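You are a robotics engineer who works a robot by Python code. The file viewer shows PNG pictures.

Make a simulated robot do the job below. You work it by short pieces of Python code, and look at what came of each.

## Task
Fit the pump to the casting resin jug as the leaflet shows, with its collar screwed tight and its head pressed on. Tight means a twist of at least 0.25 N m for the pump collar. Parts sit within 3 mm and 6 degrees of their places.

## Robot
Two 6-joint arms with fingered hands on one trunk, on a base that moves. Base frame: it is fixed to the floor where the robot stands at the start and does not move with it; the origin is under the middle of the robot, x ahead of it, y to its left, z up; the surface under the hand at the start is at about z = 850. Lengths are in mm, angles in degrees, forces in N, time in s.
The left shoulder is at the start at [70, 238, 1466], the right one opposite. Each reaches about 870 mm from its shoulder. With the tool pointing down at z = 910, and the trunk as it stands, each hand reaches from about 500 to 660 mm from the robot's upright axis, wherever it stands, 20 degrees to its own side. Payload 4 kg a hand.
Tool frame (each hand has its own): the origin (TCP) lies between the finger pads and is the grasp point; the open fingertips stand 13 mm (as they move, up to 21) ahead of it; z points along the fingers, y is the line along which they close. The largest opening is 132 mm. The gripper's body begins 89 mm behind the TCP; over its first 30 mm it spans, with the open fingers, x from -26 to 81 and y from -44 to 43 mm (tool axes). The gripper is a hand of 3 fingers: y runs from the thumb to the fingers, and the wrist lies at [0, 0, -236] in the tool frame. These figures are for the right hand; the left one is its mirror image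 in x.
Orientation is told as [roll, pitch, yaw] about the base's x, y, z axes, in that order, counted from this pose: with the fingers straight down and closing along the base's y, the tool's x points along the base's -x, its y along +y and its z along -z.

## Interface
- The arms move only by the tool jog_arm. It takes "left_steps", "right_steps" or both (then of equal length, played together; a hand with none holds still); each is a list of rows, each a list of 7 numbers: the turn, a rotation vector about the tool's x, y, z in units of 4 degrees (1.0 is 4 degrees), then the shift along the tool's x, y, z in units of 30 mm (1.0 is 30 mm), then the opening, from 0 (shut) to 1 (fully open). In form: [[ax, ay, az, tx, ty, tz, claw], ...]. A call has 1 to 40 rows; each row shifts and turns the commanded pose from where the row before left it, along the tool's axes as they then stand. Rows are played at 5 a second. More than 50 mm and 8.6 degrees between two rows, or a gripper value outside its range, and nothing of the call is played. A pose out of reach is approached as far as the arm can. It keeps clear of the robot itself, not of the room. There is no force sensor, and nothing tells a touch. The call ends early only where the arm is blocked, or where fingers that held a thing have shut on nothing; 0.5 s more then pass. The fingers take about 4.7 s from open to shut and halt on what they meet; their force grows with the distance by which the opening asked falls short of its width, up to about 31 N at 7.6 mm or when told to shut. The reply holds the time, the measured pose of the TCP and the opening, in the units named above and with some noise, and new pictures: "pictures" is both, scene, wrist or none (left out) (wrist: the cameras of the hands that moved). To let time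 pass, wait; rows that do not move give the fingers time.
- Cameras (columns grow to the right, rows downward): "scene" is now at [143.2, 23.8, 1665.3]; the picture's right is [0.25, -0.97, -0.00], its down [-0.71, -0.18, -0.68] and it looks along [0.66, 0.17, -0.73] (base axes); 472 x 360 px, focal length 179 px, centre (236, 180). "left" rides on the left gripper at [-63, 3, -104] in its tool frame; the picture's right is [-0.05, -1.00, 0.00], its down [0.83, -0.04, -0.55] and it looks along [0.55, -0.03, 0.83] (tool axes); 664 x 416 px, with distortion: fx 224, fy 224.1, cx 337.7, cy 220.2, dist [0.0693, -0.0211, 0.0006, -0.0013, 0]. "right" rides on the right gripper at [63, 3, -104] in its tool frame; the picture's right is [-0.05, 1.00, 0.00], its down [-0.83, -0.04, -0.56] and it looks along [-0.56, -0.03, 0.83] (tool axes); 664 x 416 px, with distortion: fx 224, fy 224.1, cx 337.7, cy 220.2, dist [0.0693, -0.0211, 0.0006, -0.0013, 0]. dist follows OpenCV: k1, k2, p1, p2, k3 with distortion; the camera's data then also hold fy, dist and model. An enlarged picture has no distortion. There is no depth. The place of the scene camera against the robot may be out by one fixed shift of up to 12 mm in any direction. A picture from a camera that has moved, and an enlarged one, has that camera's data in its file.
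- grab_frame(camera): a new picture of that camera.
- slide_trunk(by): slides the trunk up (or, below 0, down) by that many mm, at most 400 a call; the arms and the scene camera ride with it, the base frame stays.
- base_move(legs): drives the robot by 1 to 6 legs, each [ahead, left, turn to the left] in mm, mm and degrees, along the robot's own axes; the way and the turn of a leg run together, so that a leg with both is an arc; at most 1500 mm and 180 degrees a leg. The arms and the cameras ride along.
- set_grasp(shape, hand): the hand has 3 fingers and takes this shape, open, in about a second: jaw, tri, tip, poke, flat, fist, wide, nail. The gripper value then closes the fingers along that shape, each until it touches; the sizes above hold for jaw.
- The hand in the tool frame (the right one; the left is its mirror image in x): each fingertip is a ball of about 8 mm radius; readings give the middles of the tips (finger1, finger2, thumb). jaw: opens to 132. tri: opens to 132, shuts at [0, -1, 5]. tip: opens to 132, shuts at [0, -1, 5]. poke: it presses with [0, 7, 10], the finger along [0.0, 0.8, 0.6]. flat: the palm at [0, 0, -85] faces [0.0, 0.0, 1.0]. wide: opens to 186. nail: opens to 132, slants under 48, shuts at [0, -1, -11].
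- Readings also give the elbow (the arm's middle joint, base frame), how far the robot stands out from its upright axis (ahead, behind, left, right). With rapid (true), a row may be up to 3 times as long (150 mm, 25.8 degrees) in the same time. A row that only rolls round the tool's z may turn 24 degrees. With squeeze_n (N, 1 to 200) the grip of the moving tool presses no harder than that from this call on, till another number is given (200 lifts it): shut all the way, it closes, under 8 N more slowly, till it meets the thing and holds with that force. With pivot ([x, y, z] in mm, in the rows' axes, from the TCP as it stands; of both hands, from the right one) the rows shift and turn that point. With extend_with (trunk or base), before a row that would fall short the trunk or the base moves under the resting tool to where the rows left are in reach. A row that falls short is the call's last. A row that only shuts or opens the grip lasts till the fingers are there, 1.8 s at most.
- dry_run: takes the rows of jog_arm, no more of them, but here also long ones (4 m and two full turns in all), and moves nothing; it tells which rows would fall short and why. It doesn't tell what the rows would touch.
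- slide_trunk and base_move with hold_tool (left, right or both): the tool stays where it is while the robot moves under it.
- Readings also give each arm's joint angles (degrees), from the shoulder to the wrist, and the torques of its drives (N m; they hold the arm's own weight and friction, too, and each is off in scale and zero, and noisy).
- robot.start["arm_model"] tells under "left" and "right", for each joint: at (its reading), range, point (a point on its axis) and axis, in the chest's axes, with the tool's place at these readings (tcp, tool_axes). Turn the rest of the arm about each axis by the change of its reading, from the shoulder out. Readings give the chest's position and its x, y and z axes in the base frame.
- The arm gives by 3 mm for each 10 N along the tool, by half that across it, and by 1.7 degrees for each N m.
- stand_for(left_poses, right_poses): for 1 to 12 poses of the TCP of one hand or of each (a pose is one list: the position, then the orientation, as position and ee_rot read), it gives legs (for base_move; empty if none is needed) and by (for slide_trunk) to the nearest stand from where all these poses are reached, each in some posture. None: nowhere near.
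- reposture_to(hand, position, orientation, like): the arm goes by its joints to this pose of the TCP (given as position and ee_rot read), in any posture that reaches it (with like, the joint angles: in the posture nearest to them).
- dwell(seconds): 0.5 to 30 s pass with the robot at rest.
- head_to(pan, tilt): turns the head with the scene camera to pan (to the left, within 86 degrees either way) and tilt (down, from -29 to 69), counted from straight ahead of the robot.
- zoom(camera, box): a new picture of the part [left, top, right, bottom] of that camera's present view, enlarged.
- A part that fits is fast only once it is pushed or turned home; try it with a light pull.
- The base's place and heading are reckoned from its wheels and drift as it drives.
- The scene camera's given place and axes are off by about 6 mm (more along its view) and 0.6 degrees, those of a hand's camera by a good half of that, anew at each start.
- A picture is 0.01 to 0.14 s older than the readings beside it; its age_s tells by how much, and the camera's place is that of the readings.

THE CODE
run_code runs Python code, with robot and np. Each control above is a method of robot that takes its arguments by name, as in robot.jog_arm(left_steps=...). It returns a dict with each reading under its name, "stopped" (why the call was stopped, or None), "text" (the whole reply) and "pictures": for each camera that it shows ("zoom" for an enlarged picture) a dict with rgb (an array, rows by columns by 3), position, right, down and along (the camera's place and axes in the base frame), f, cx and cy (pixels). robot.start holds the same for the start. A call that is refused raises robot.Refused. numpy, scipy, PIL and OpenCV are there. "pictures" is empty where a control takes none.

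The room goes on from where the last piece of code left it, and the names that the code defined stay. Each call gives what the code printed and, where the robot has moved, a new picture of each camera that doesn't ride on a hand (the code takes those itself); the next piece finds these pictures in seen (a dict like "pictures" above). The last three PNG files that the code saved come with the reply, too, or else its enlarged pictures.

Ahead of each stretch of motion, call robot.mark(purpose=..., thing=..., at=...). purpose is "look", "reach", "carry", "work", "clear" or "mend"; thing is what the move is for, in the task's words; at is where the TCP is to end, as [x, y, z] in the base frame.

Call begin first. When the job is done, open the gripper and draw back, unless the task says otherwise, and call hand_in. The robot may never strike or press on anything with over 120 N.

Request:
begin()

```text
The code runs in /workdir/runs/start0.
time_s: 0.0
left_position: [532.5, 253.5, 986.7]
left_ee_rot: [0.0, 0.1, -0.1]
left_finger_gap: 131.8
left_shape: jaw
left_fingertips: [[-11.6, 74.1, 5.0], [12.0, 73.7, 5.0], [0.0, -74.5, 3.7]]
left_joint angles: [21.7, 2.3, 0.0, 81.8, 2.2, -103.4, 89.6]
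left_joint torques: [12.47, 0.18, -0.61, 6.33, 0.01, 0.03, -0.05]
left_elbow: [215.1, 249.7, 1181.8]
right_position: [489.4, -173.6, 986.4]
right_ee_rot: [-0.1, 0.1, -0.1]
right_finger_gap: 131.8
right_shape: jaw
right_fingertips: [[12.5, 73.7, 4.4], [-12.1, 74.0, 4.7], [-1.0, -74.9, 3.9]]
right_joint angles: [13.6, -10.9, 0.0, 92.0, -11.0, -105.5, -90.4]
right_joint torques: [11.59, -1.84, -0.03, 8.25, 0.02, -0.06, -0.02]
right_elbow: [169.0, -177.0, 1165.4]
trunk travel left (down, up): [-912.0, 28.0]
robot x, y, heading: [3.4, -1.3, -0.1]
stands out: [620.0, 235.0, 337.0, 301.0]
chest position: [3.4, 0.3, 1466.2]
chest axes: [[1.0, 0.0, -0.0025], [0.0, 1.0, -0.0003], [0.0025, 0.0003, 1.0]]
head pan, tilt: [14.6, 46.9]
at 0 s; pictures: scene
```

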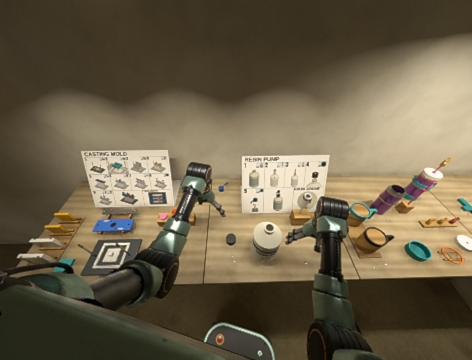

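```python
from PIL import Image
def save(p,name):
    Image.fromarray(p['rgb']).save(name)
print(robot.start.keys())
r=robot.zoom(camera='scene',box=[236,148,336,222]); save(r['pictures']['zoom'],'a.png')
print({k:v for k,v in r['pictures']['zoom'].items() if k!='rgb'}, r['pictures']['zoom']['rgb'].shape)
r=robot.zoom(camera='scene',box=[210,170,350,280]); save(r['pictures']['zoom'],'b.png')
print(robot.start['arm_model'])
print(robot.start['text'])
```

```text
dict_keys(['stopped', 'text', 'time_s', 'left_position', 'left_ee_rot', 'left_finger_gap', 'left_shape', 'left_fingertips', 'left_joint angles', 'left_joint torques', 'left_elbow', 'right_position', 'right_ee_rot', 'right_finger_gap', 'right_shape', 'right_fingertips', 'right_joint angles', 'right_joint torques', 'right_elbow', 'trunk travel left (down, up)', 'robot x, y, heading', 'stands out', 'chest position', 'chest axes', 'head pan, tilt', 'pictures', 'arm_model'])
{'position': array([ 143.2,   23.8, 1665.3]), 'right': array([ 2.525e-01, -9.676e-01, -3.000e-04]), 'down': array([-0.7082, -0.1846, -0.6814]), 'along': array([ 0.6593,  0.1723, -0.7319]), 'f': 843.8, 'cx': 0.0, 'cy': 156.4, 'age_s': 0.083} (360, 472, 3)
{'left': {'at': [21.7, 2.3, 0.0, 81.77, 2.18, -103.39, 89.58], 'range': [[-66.0, 170.0], [-23.0, 147.0], [0.0, 0.0], [2.0, 144.0], [-164.0, 164.0], [-115.0, 115.0], [-172.0, 172.0]], 'point': [[66.3, 167.4, 0.7], [66.3, 237.2, 0.7], [102.0, 241.1, -88.5], [213.2, 250.2, -285.5], [318.4, 251.9, -290.7], [526.8, 253.1, -240.2], [527.0, 253.2, -295.2]], 'axis': [[0.0, -1.0, -0.0003], [0.9282, -0.0001, 0.3721], [0.0, 0.0, 0.0], [0.0149, -0.9992, -0.0375], [-0.9718, -0.0057, -0.2355], [0.006, -1.0, -0.0006], [-0.0041, -0.0006, 1.0]], 'slides': [False, False, False, False, False, False, False], 'tcp': [527.8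, 253.3, -476.6], 'tool_axes': [[-1.0, 0.0013, -0.0041], [0.0013, 1.0, 0.0006], [0.0041, 0.0006, -1.0]]}, 'right': {'at': [13.61, -10.89, 0.0, 92.03, -11.05, -105.52, -90.41], 'range': [[-66.0, 170.0], [-23.0, 147.0], [0.0, 0.0], [2.0, 144.0], [-164.0, 164.0], [-115.0, 115.0], [-172.0, 172.0]], 'point': [[66.3, -168.3, 0.6], [66.3, -238.1, 0.5], [88.7, -219.9, -91.2], [170.2, -177.5, -298.1], [275.4, -172.5, -298.9], [481.8, -173.9, -240.7], [482.0, -174.0, -295.7]], 'axis': [[0.0, -1.0, -0.0003], [-0.9713, 0.0001, -0.2378], [0.0, 0.0, 0.0], [0.0449, -0.9819, -0.1839], [0.9624, -0.0068, 0.2715], [-0.0072, -1.0, 0.0006], [0.0041, -0.0006, -1.0]], 'slides': [False, False, False, False, False, False, False], 'tcp': [482.8, -174.1, -477.0], 'tool_axes': [[-1.0, 0.0001, -0.0041], [0.0001, 1.0, -0.0006], [0.0041, -0.0006, -1.0]]}}
time_s: 0.0
left_position: [532.5, 253.5, 986.7]
left_ee_rot: [0.0, 0.1, -0.1]
left_finger_gap: 131.8
left_shape: jaw
left_fingertips: [[-11.6, 74.1, 5.0], [12.0, 73.7, 5.0], [0.0, -74.5, 3.7]]
left_joint angles: [21.7, 2.3, 0.0, 81.8, 2.2, -103.4, 89.6]
left_joint torques: [12.47, 0.18, -0.61, 6.33, 0.01, 0.03, -0.05]
left_elbow: [215.1, 249.7, 1181.8]
right_position: [489.4, -173.6, 986.4]
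right_ee_rot: [-0.1, 0.1, -0.1]
right_finger_gap: 131.8
right_shape: jaw
right_fingertips: [[12.5, 73.7, 4.4], [-12.1, 74.0, 4.7], [-1.0, -74.9, 3.9]]
right_joint angles: [13.6, -10.9, 0.0, 92.0, -11.0, -105.5, -90.4]
right_joint torques: [11.59, -1.84, -0.03, 8.25, 0.02, -0.06, -0.02]
right_elbow: [169.0, -177.0, 1165.4]
trunk travel left (down, up): [-912.0, 28.0]
robot x, y, heading: [3.4, -1.3, -0.1]
stands out: [620.0, 235.0, 337.0, 301.0]
chest position: [3.4, 0.3, 1466.2]
chest axes: [[1.0, 0.0, -0.0025], [0.0, 1.0, -0.0003], [0.0025, 0.0003, 1.0]]
head pan, tilt: [14.6, 46.9]
at 0 s; pictures: a.png, b.png
```

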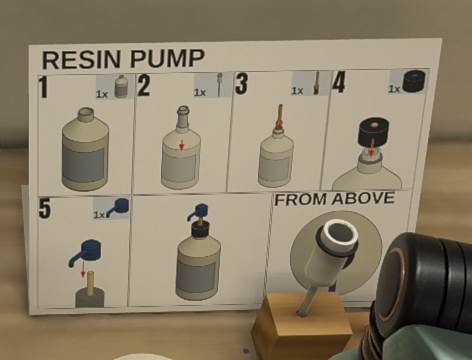

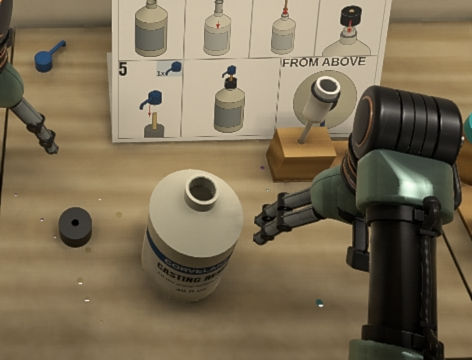

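```python
def Z(cam,box,name=None,up=2):
    r=robot.zoom(camera=cam,box=box); p=r['pictures']['zoom']
    if name:
        im=Image.fromarray(p['rgb']); im=im.resize((im.width*up,im.height*up),Image.LANCZOS); im.save(name)
    return p
a=Z('scene',[262,158,310,194],'a.png')
a=Z('scene',[287,158,335,194],'b.png')
a=Z('scene',[240,182,290,220],'c.png')
```

```text
at 0 s; pictures: a.png, b.png, c.png
```

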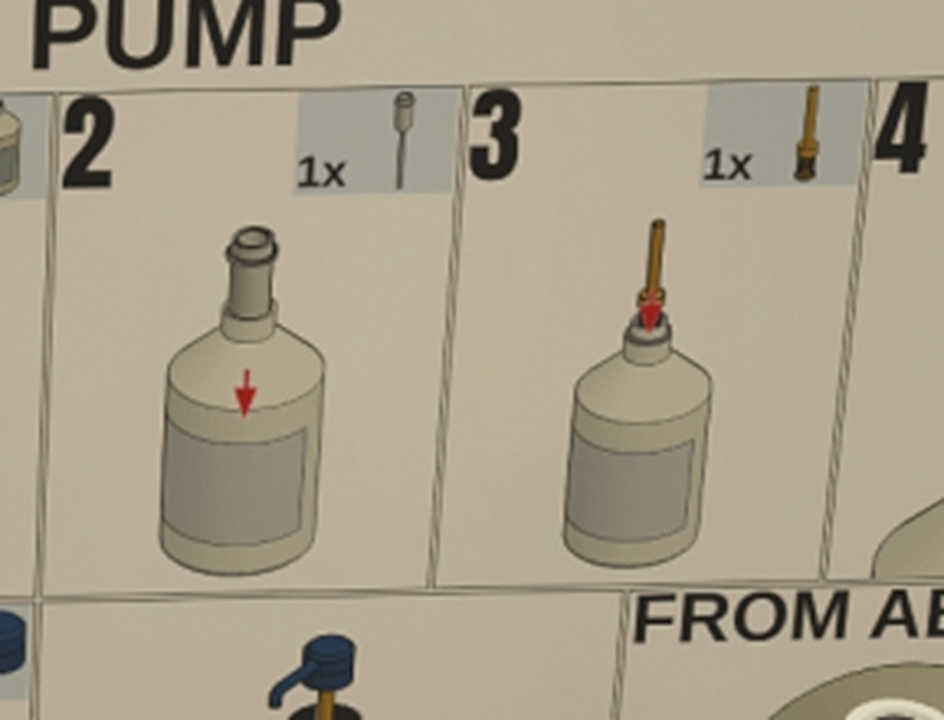

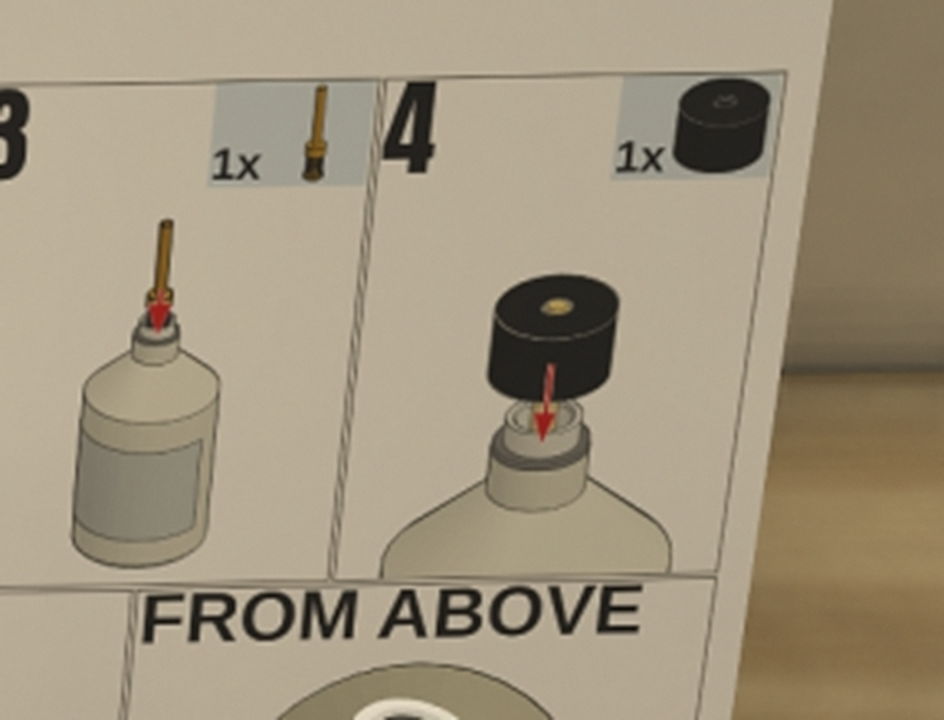

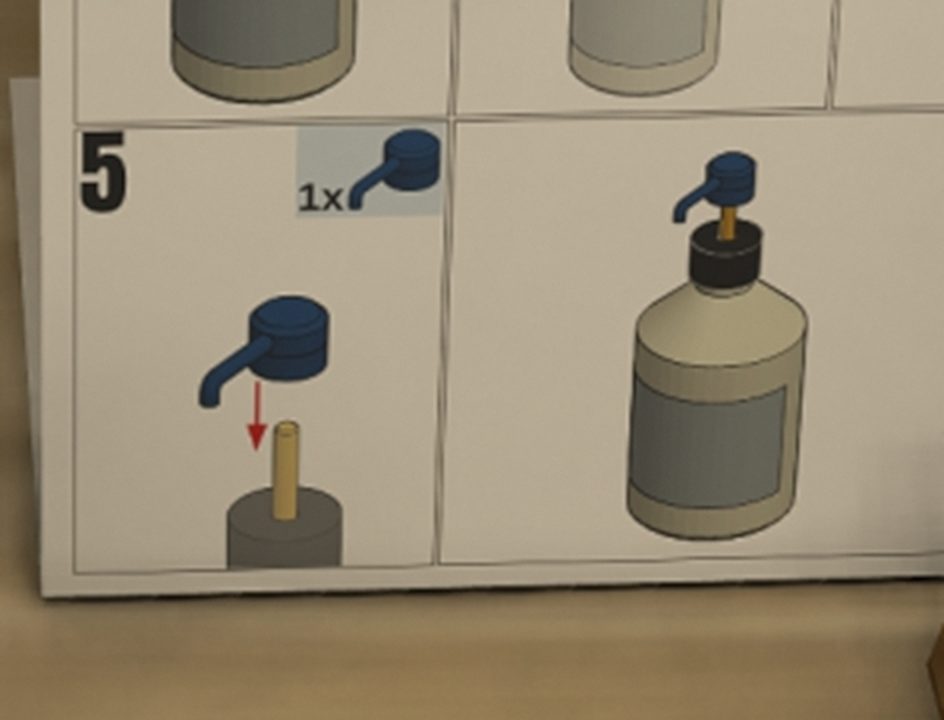

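```python
def G(cam,name=None,up=2):
    p=robot.grab_frame(camera=cam)['pictures'][cam]
    if name:
        im=Image.fromarray(p['rgb']); im=im.resize((im.width*up,im.height*up),Image.LANCZOS); im.save(name)
    return p
L0=G('left','a.png');R0=G('right','b.png')
print({k:v for k,v in L0.items() if k!='rgb'})
print({k:v for k,v in R0.items() if k!='rgb'})
a=Z('scene',[282,182,332,220],'c.png')
```

```text
{'position': array([ 597.3,  257.5, 1090. ]), 'right': array([ 0.05  , -0.9987, -0.0012]), 'down': array([-0.8299, -0.0422,  0.5563]), 'along': array([-0.5557, -0.0269, -0.831 ]), 'f': 224.0, 'cx': 337.7, 'cy': 220.2, 'fy': 224.1, 'dist': array([ 0.0693, -0.0211,  0.0006, -0.0013,  0.    ]), 'model': 'radial', 'age_s': 0.109}
{'position': array([ 424.5, -169.6, 1090.1]), 'right': array([ 0.0523,  0.9986, -0.0015]), 'down': array([ 0.8316, -0.0427,  0.5538]), 'along': array([ 0.553 , -0.0302, -0.8327]), 'f': 224.0, 'cx': 337.7, 'cy': 220.2, 'fy': 224.1, 'dist': array([ 0.0693, -0.0211,  0.0006, -0.0013,  0.    ]), 'model': 'radial', 'age_s': 0.087}
at 0 s; pictures: a.png, b.png, c.png
```

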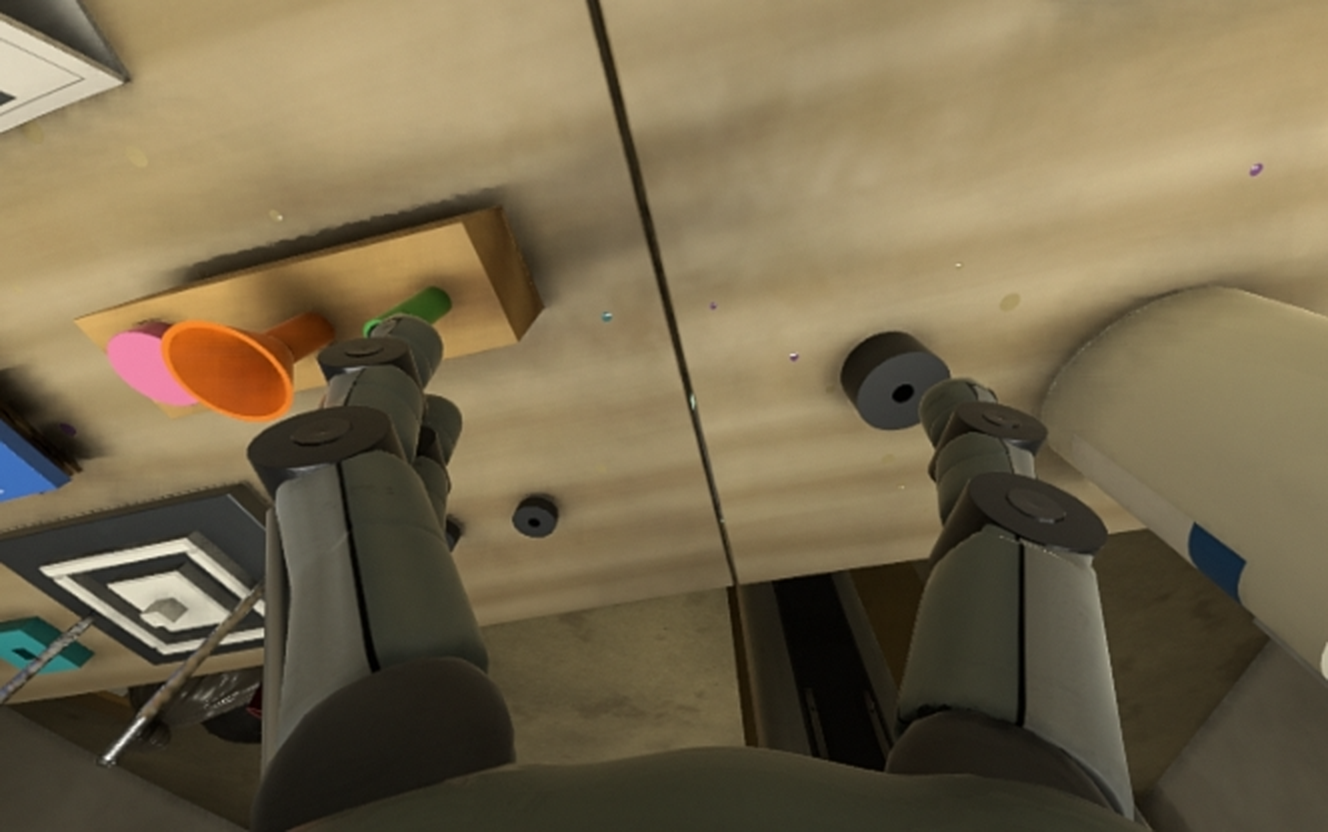

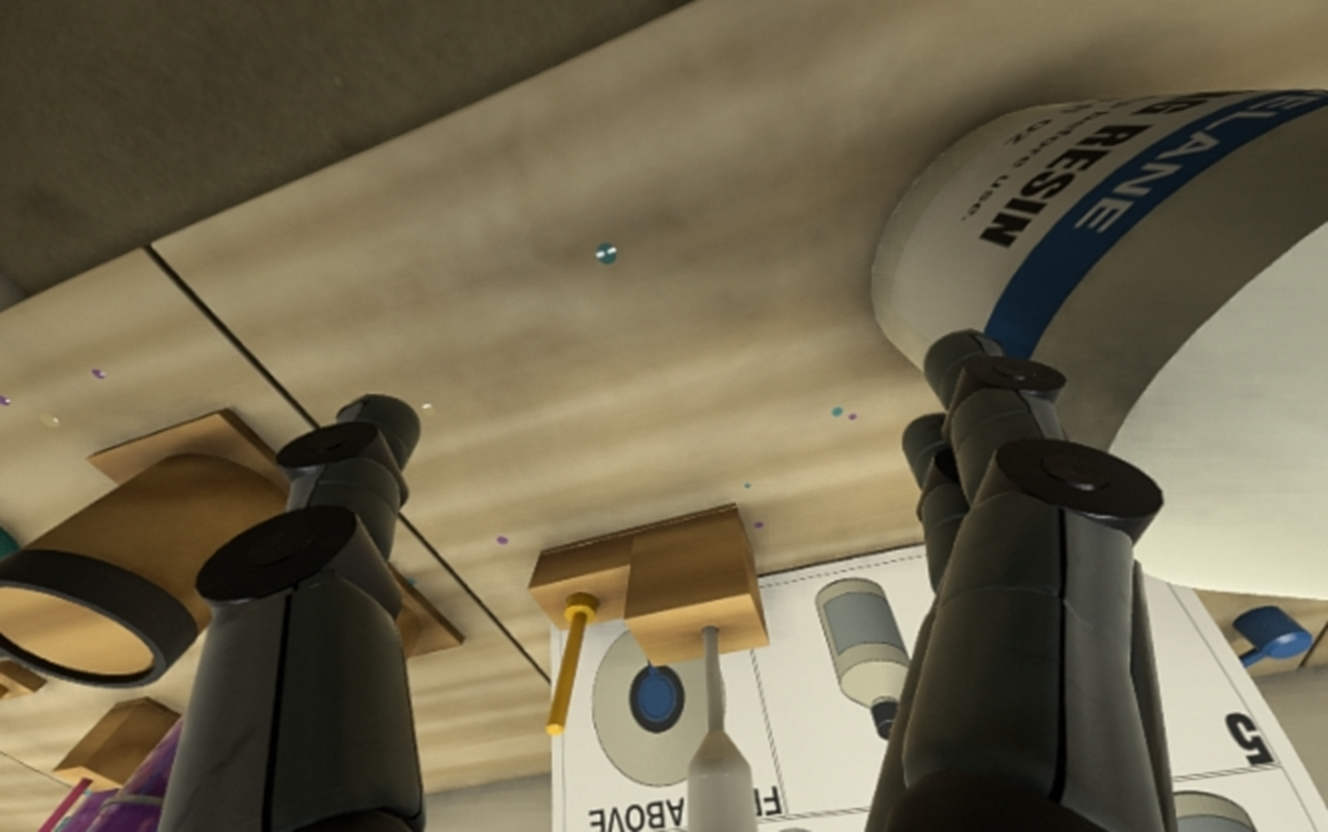

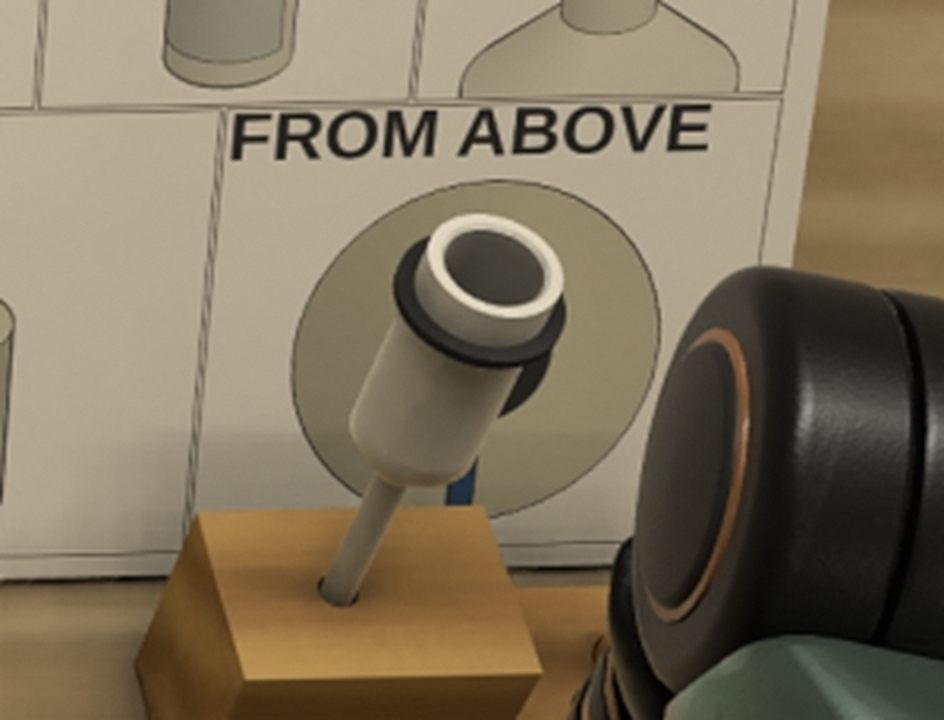

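```python
import cv2
from scipy.spatial.transform import Rotation as Rot
np.set_printoptions(precision=2,suppress=True)
def ray(p,u,v,up=2):
    u=(u+0.5)/up-0.5; v=(v+0.5)/up-0.5
    if 'dist' in p and p.get('dist') is not None:
        K=np.array([[p['f'],0,p['cx']],[0,p.get('fy',p['f']),p['cy']],[0,0,1.]])
        x,y=cv2.undistortPointsIter(np.array([[[u,v]]],float),K,np.array(p['dist'],float),None,None,(3,100,1e-9))[0,0]
    else:
        x=(u-p['cx'])/p['f']; y=(v-p['cy'])/p.get('fy',p['f'])
    d=np.array(p['right'])*x+np.array(p['down'])*y+np.array(p['along'])
    return np.array(p['position'],float), d/np.linalg.norm(d)
def onz(p,u,v,z,up=2):
    o,d=ray(p,u,v,up); return o+d*(z-o[2])/d[2]
def tri(*rays):
    A=np.zeros((3,3));b=np.zeros(3)
    for o,d in rays:
        M=np.eye(3)-np.outer(d,d);A+=M;b+=M@o
    x=np.linalg.solve(A,b)
    return x,[float(np.linalg.norm(np.cross(x-o,d))) for o,d in rays]
def proj(p,X,up=2):
    X=np.atleast_2d(np.array(X,float))-p['position']
    c=np.stack([X@p['right'],X@p['down'],X@p['along']],1)
    if 'dist' in p and p.get('dist') is not None:
        K=np.array([[p['f'],0,p['cx']],[0,p.get('fy',p['f']),p['cy']],[0,0,1.]])
        uv=cv2.projectPoints(c,np.zeros(3),np.zeros(3),K,np.array(p['dist'],float))[0][:,0]
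    else:
        uv=np.stack([c[:,0]/c[:,2]*p['f']+p['cx'],c[:,1]/c[:,2]*p.get('fy',p['f'])+p['cy']],1)
    return (uv+0.5)*up-0.5
Rz1=Z('right',[250,240,410,416],'a.png')
print({k:v for k,v in Rz1.items() if k!='rgb'},Rz1['rgb'].shape)
Sj=Z('scene',[220,212,300,272],'b.png')
Sh=Z('scene',[200,170,248,206],'c.png')
```

```text
{'position': array([ 424.5, -169.6, 1090.1]), 'right': array([ 0.05,  1.  , -0.  ]), 'down': array([ 0.83, -0.04,  0.55]), 'along': array([ 0.55, -0.03, -0.83]), 'f': 551.2, 'cx': 350.1, 'cy': -48.3, 'age_s': 0.087} (415, 664, 3)
at 0 s; pictures: a.png, b.png, c.png
```

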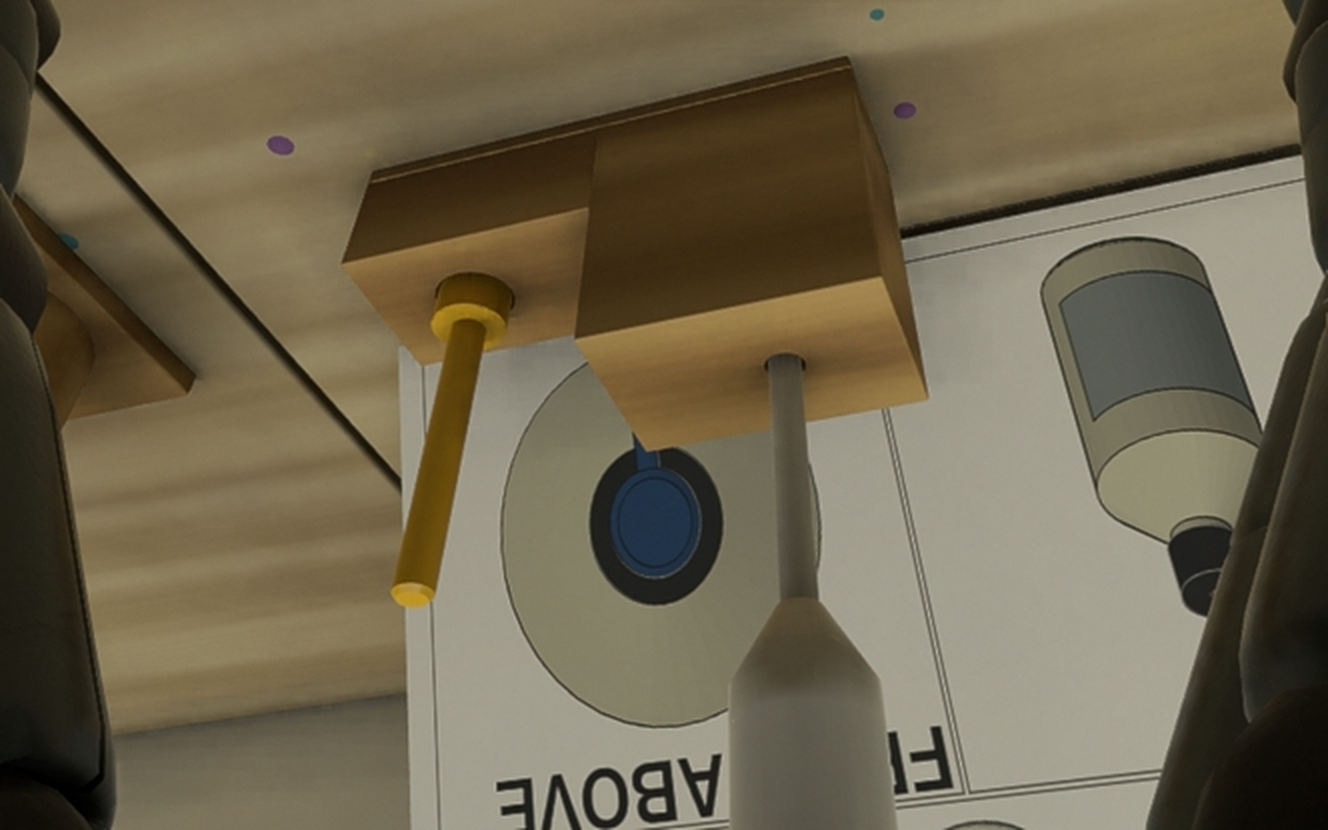

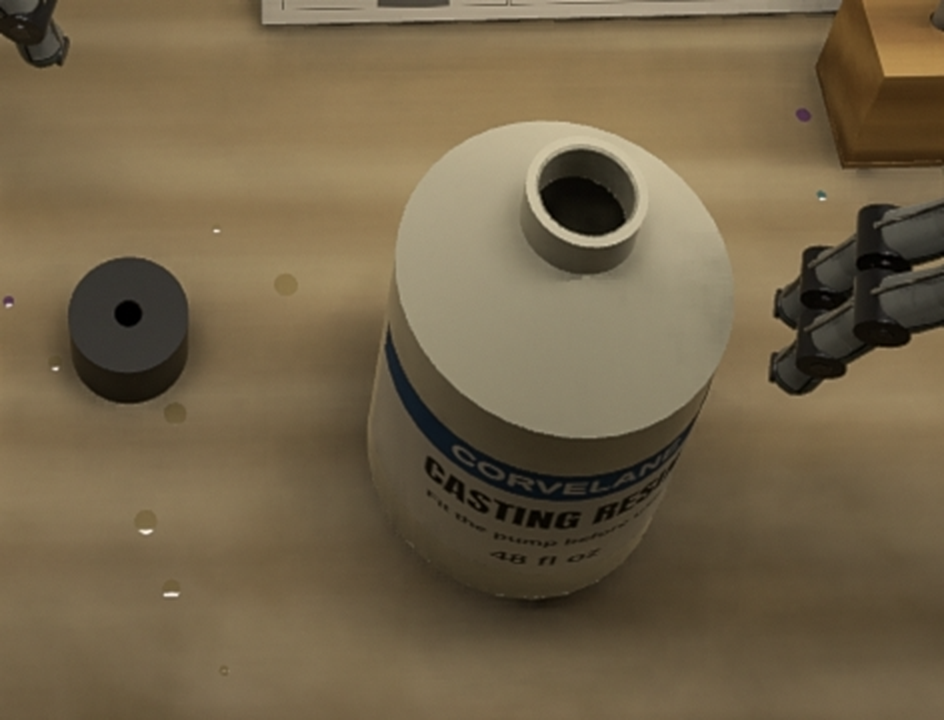

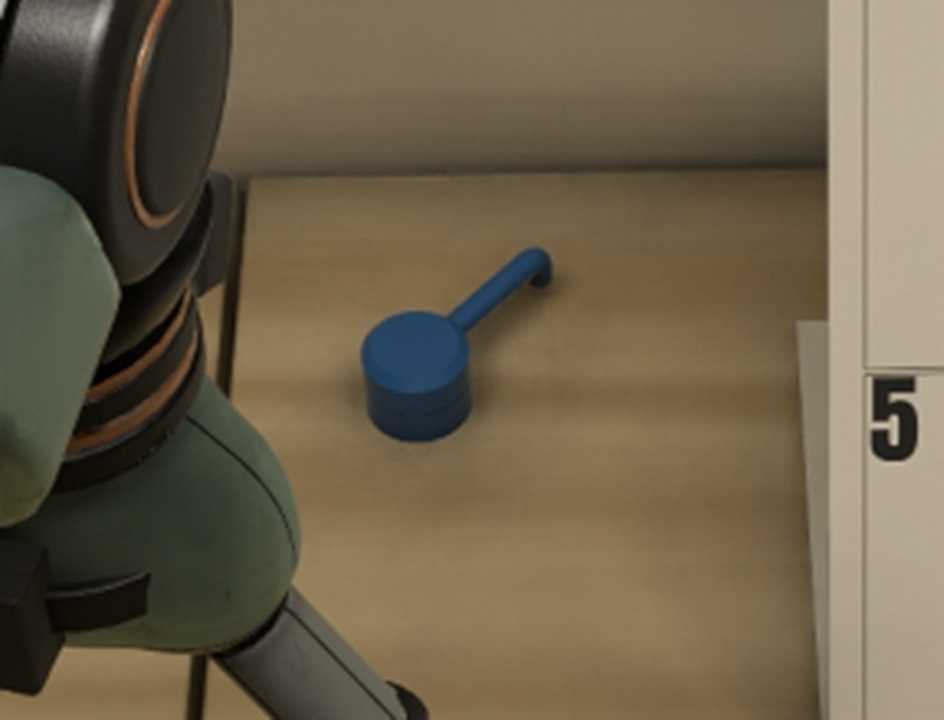

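```python
Sp=Z('scene',[280,185,340,230],'a.png')
print('purple',tri(ray(Sj,803,115),ray(Rz1,905,110)))
print('teal',tri(ray(Sj,822,195),ray(Rz1,877,14)))
print('block corner bottom',tri(ray(Sj,841,167),ray(Rz1,848,57)))
print('block corner top',tri(ray(Sj,884,77),ray(Rz1,882,277)))
print('yellow',tri(ray(Sj,286,285),ray(L0,1009,301)))
print('small',tri(ray(Sj,217,229),ray(L0,958,265)))
print('purple',tri(ray(Sj,9,301),ray(L0,794,356)))
print('collar hole',tri(ray(Sj,128,313),ray(L0,902,393)))
print('head top',tri(ray(Sh,415,348),ray(R0,1283,643)))
Lc=Z('left',[400,140,500,230],'b.png')
Sn=Z('scene',[254,216,286,240],'c.png')
print({k:v for k,v in Sn.items() if k!='rgb'})
```

```text
purple (array([ 675.41, -118.1 ,  834.96]), [0.25118387557282335, 0.2511838755728632])
teal (array([ 638.78, -128.33,  832.35]), [0.5983971008907824, 0.5983971008907042])
block corner bottom (array([ 655.92, -136.24,  831.04]), [0.044510255404204446, 0.04451025540400768])
block corner top (array([ 650.68, -136.23,  915.59]), [1.5864003722156612, 1.5864003722156623])
yellow (array([532.61,  83.79, 851.86]), [1.2677871487528796, 1.2677871487528427])
small (array([549.14, 116.95, 852.56]), [1.3296133987527323, 1.3296133987528227])
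purple (array([497.77, 189.09, 852.65]), [3.1964897394897265, 3.196489739489861])
collar hole (array([492.17, 137.73, 881.3 ]), [2.264433473245778, 2.264433473245772])
head top (array([778.18, 279.64, 873.14]), [0.12140139880430605, 0.12140139880426014])
{'position': array([ 143.2,   23.8, 1665.3]), 'right': array([ 0.25, -0.97, -0.  ]), 'down': array([-0.71, -0.18, -0.68]), 'along': array([ 0.66,  0.17, -0.73]), 'f': 2636.8, 'cx': -265.5, 'cy': -528.0, 'age_s': 0.083}
at 0 s; pictures: a.png, b.png, c.png
```

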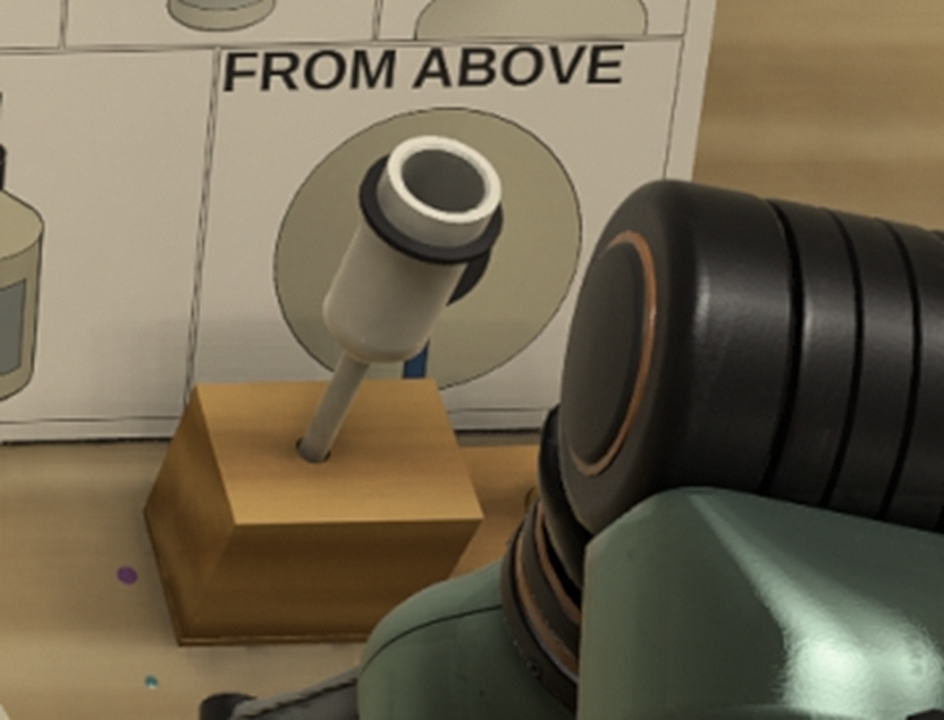

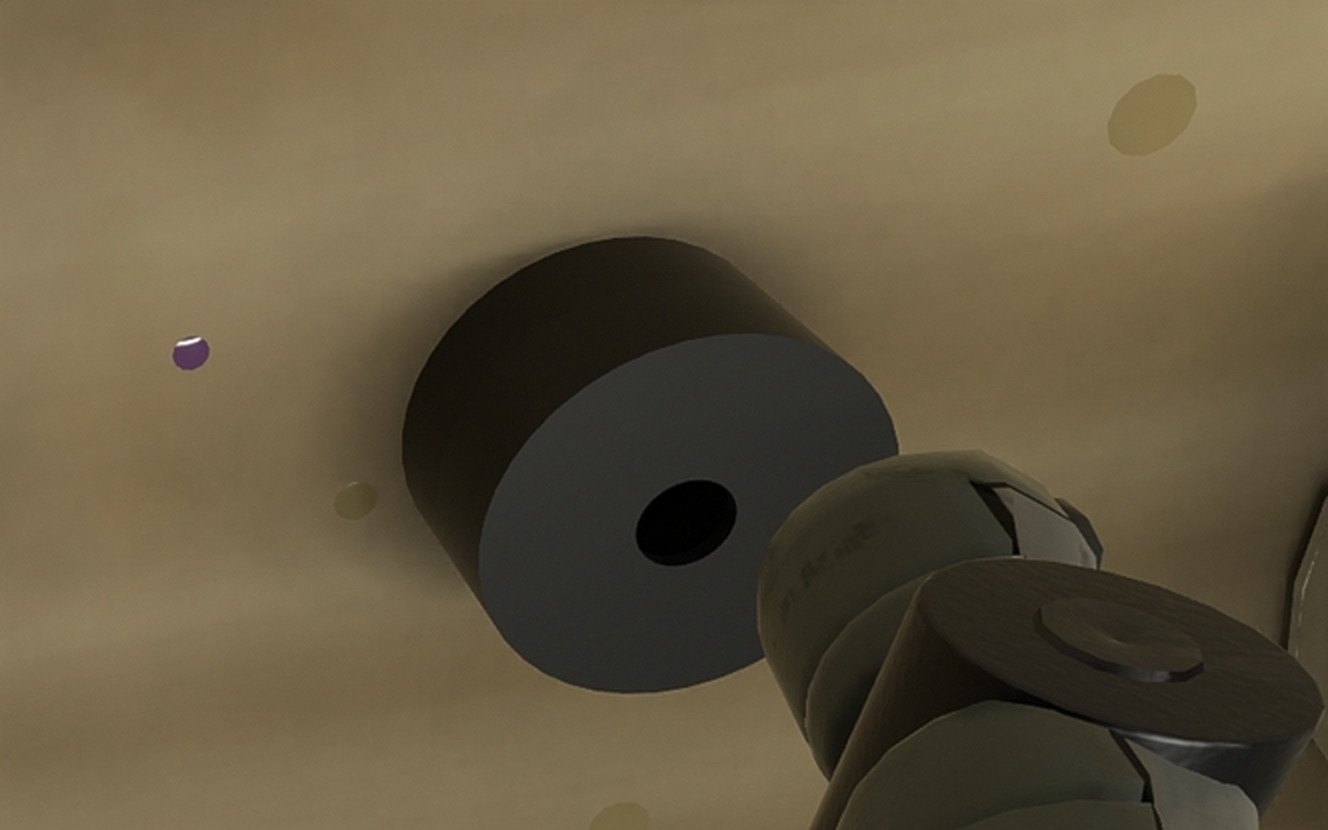

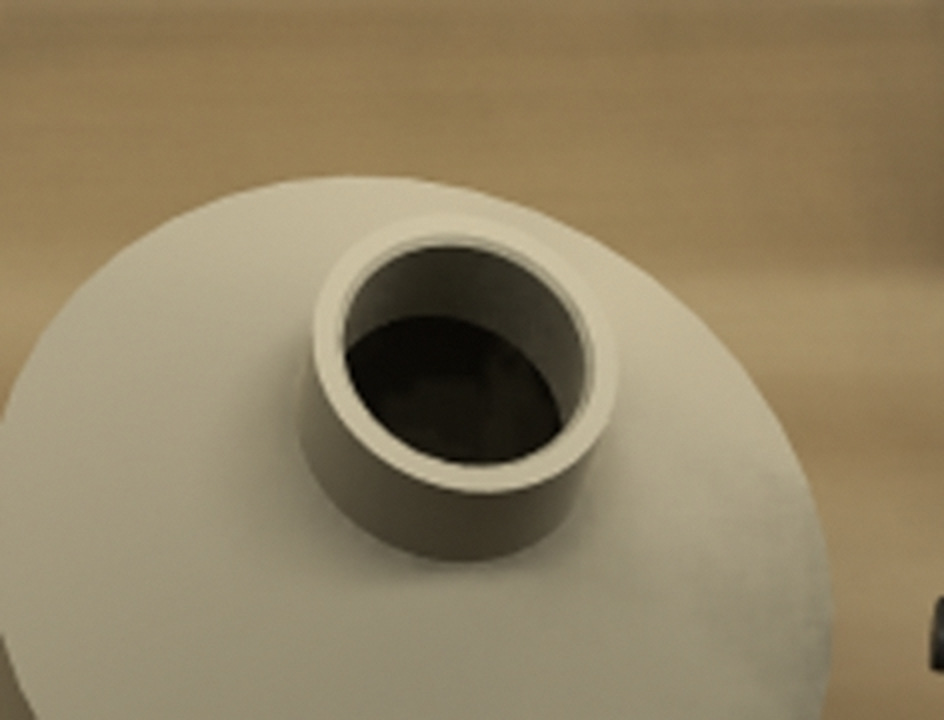

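```python
Rj=Z('right',[420,30,664,330],'a.png')
Lj=Z('left',[500,130,664,360],'b.png')
Rd=Z('right',[280,110,440,280],'c.png')
for p in (Rj,Lj,Rd): print({k:v for k,v in p.items() if k!='rgb'},p['rgb'].shape)
```

```text
{'position': array([ 424.5, -169.6, 1090.1]), 'right': array([ 0.05,  1.  , -0.  ]), 'down': array([ 0.83, -0.04,  0.55]), 'along': array([ 0.55, -0.03, -0.83]), 'f': 317.7, 'cx': 168.1, 'cy': 262.5, 'age_s': 0.087} (415, 664, 3)
{'position': array([ 597.3,  257.5, 1090. ]), 'right': array([ 0.05, -1.  , -0.  ]), 'down': array([-0.83, -0.04,  0.56]), 'along': array([-0.56, -0.03, -0.83]), 'f': 420.2, 'cx': 8.2, 'cy': 163.7, 'age_s': 0.109} (415, 664, 3)
{'position': array([ 424.5, -169.6, 1090.1]), 'right': array([ 0.05,  1.  , -0.  ]), 'down': array([ 0.83, -0.04,  0.55]), 'along': array([ 0.55, -0.03, -0.83]), 'f': 553.4, 'cx': 277.8, 'cy': 268.1, 'age_s': 0.087} (415, 664, 3)
at 0 s; pictures: a.png, b.png, c.png
```

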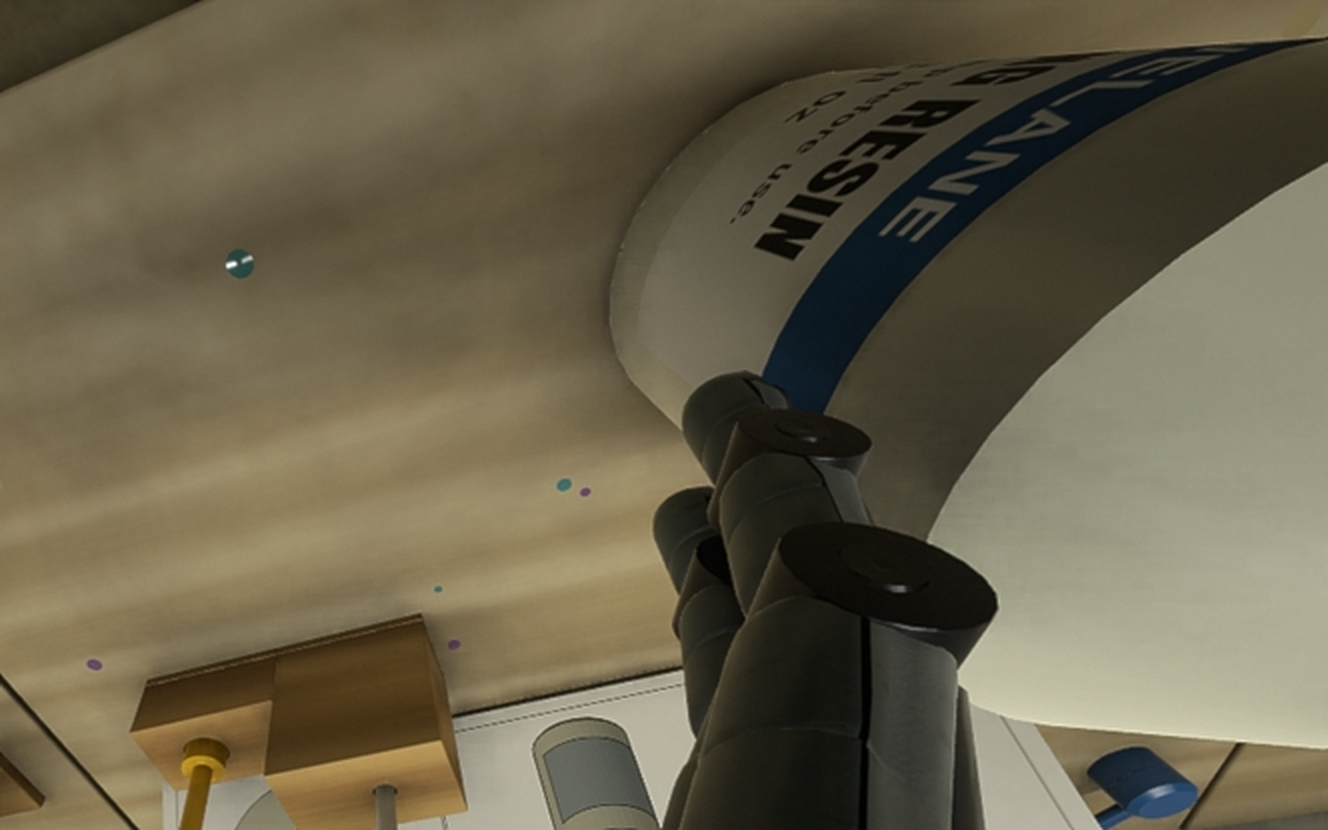

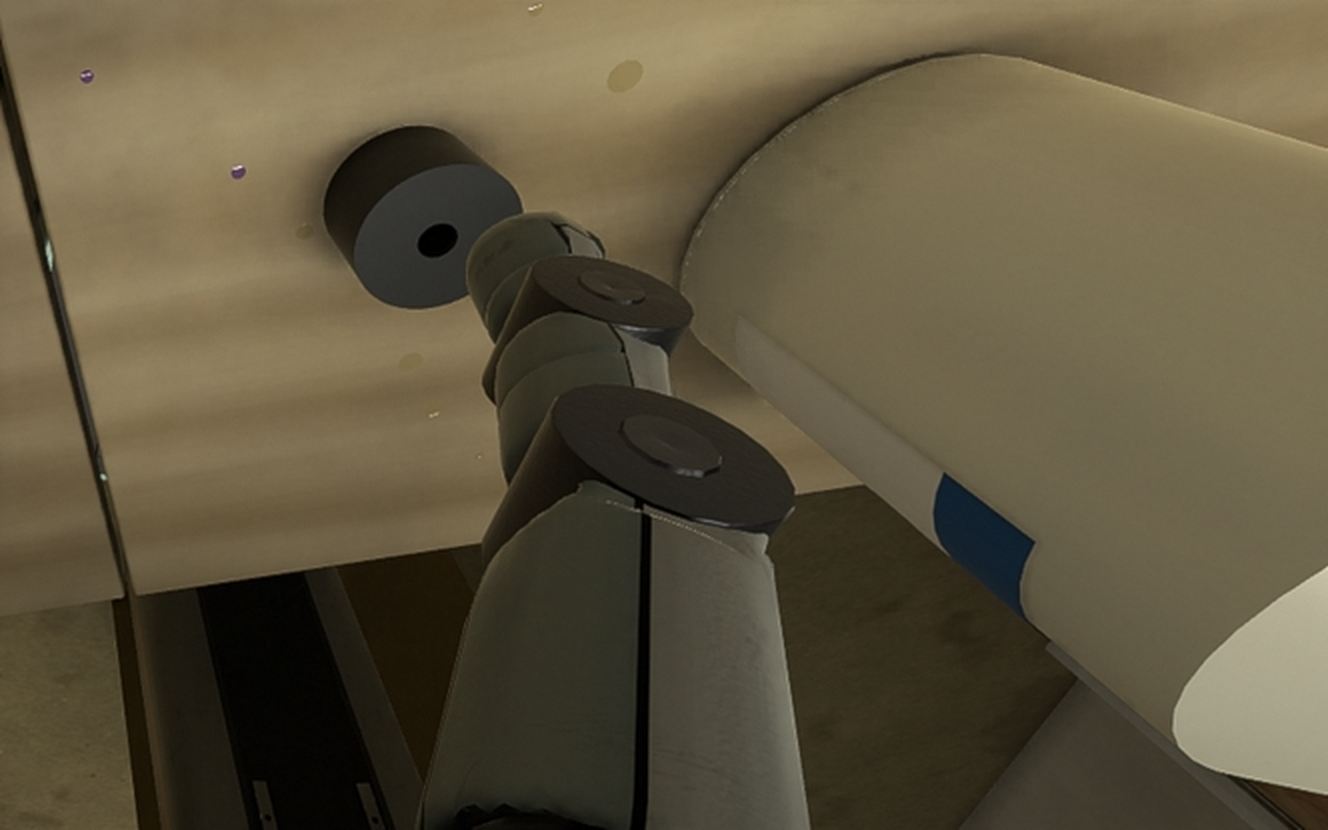

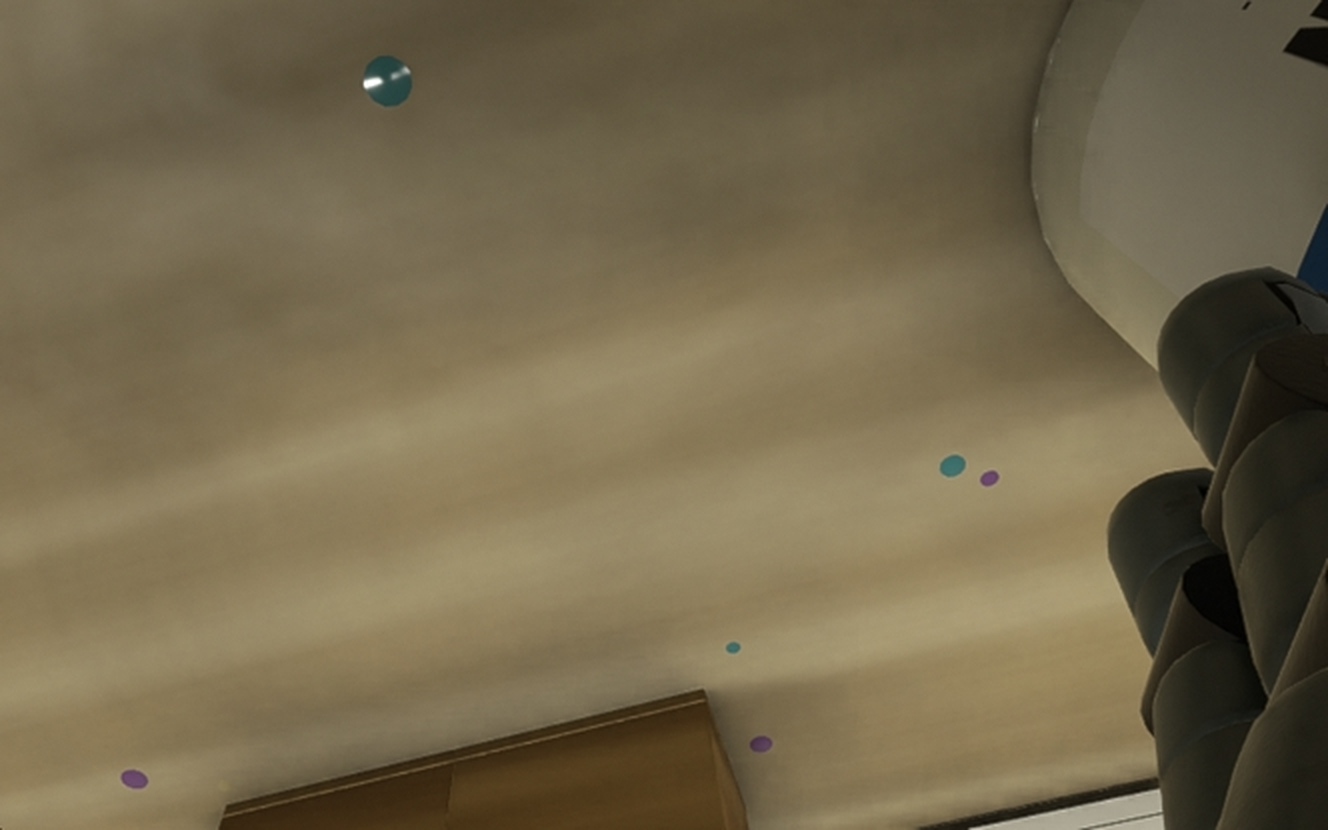

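```python
St=Z('scene',[276,222,336,268],'a.png')
Sl=Z('scene',[200,200,260,246],'b.png')
Sc=Z('scene',[210,226,270,272],'c.png')
def Rtool(rpy):
    return Rot.from_euler('xyz',rpy,degrees=True).as_matrix()@np.diag([-1.,1,-1])
s=robot.start
for h,p in (('right',St),('left',Sl)):
    R=Rtool(s[h+'_ee_rot'])
    T=np.array(s[h+'_fingertips'])@R.T+s[h+'_position']
    print(T,proj(p,T))
    print(proj(R0 if h=='right' else L0,T))
```

```text
[[ 477.02  -99.89  981.89]
 [ 501.62  -99.63  981.55]
 [ 490.26 -248.51  982.63]] [[194.22 352.25]
 [198.68 261.56]
 [819.21 450.11]]
[[959.68 365.69]
 [933.87 444.58]
 [407.   435.77]]
[[544.22 327.58 981.68]
 [520.62 327.22 981.72]
 [532.36 179.   983.  ]] [[ -92.61  118.08]
 [-125.08  184.97]
 [ 381.67  261.85]]
[[392.28 366.08]
 [419.05 442.59]
 [946.36 432.65]]
at 0 s; pictures: a.png, b.png, c.png
```

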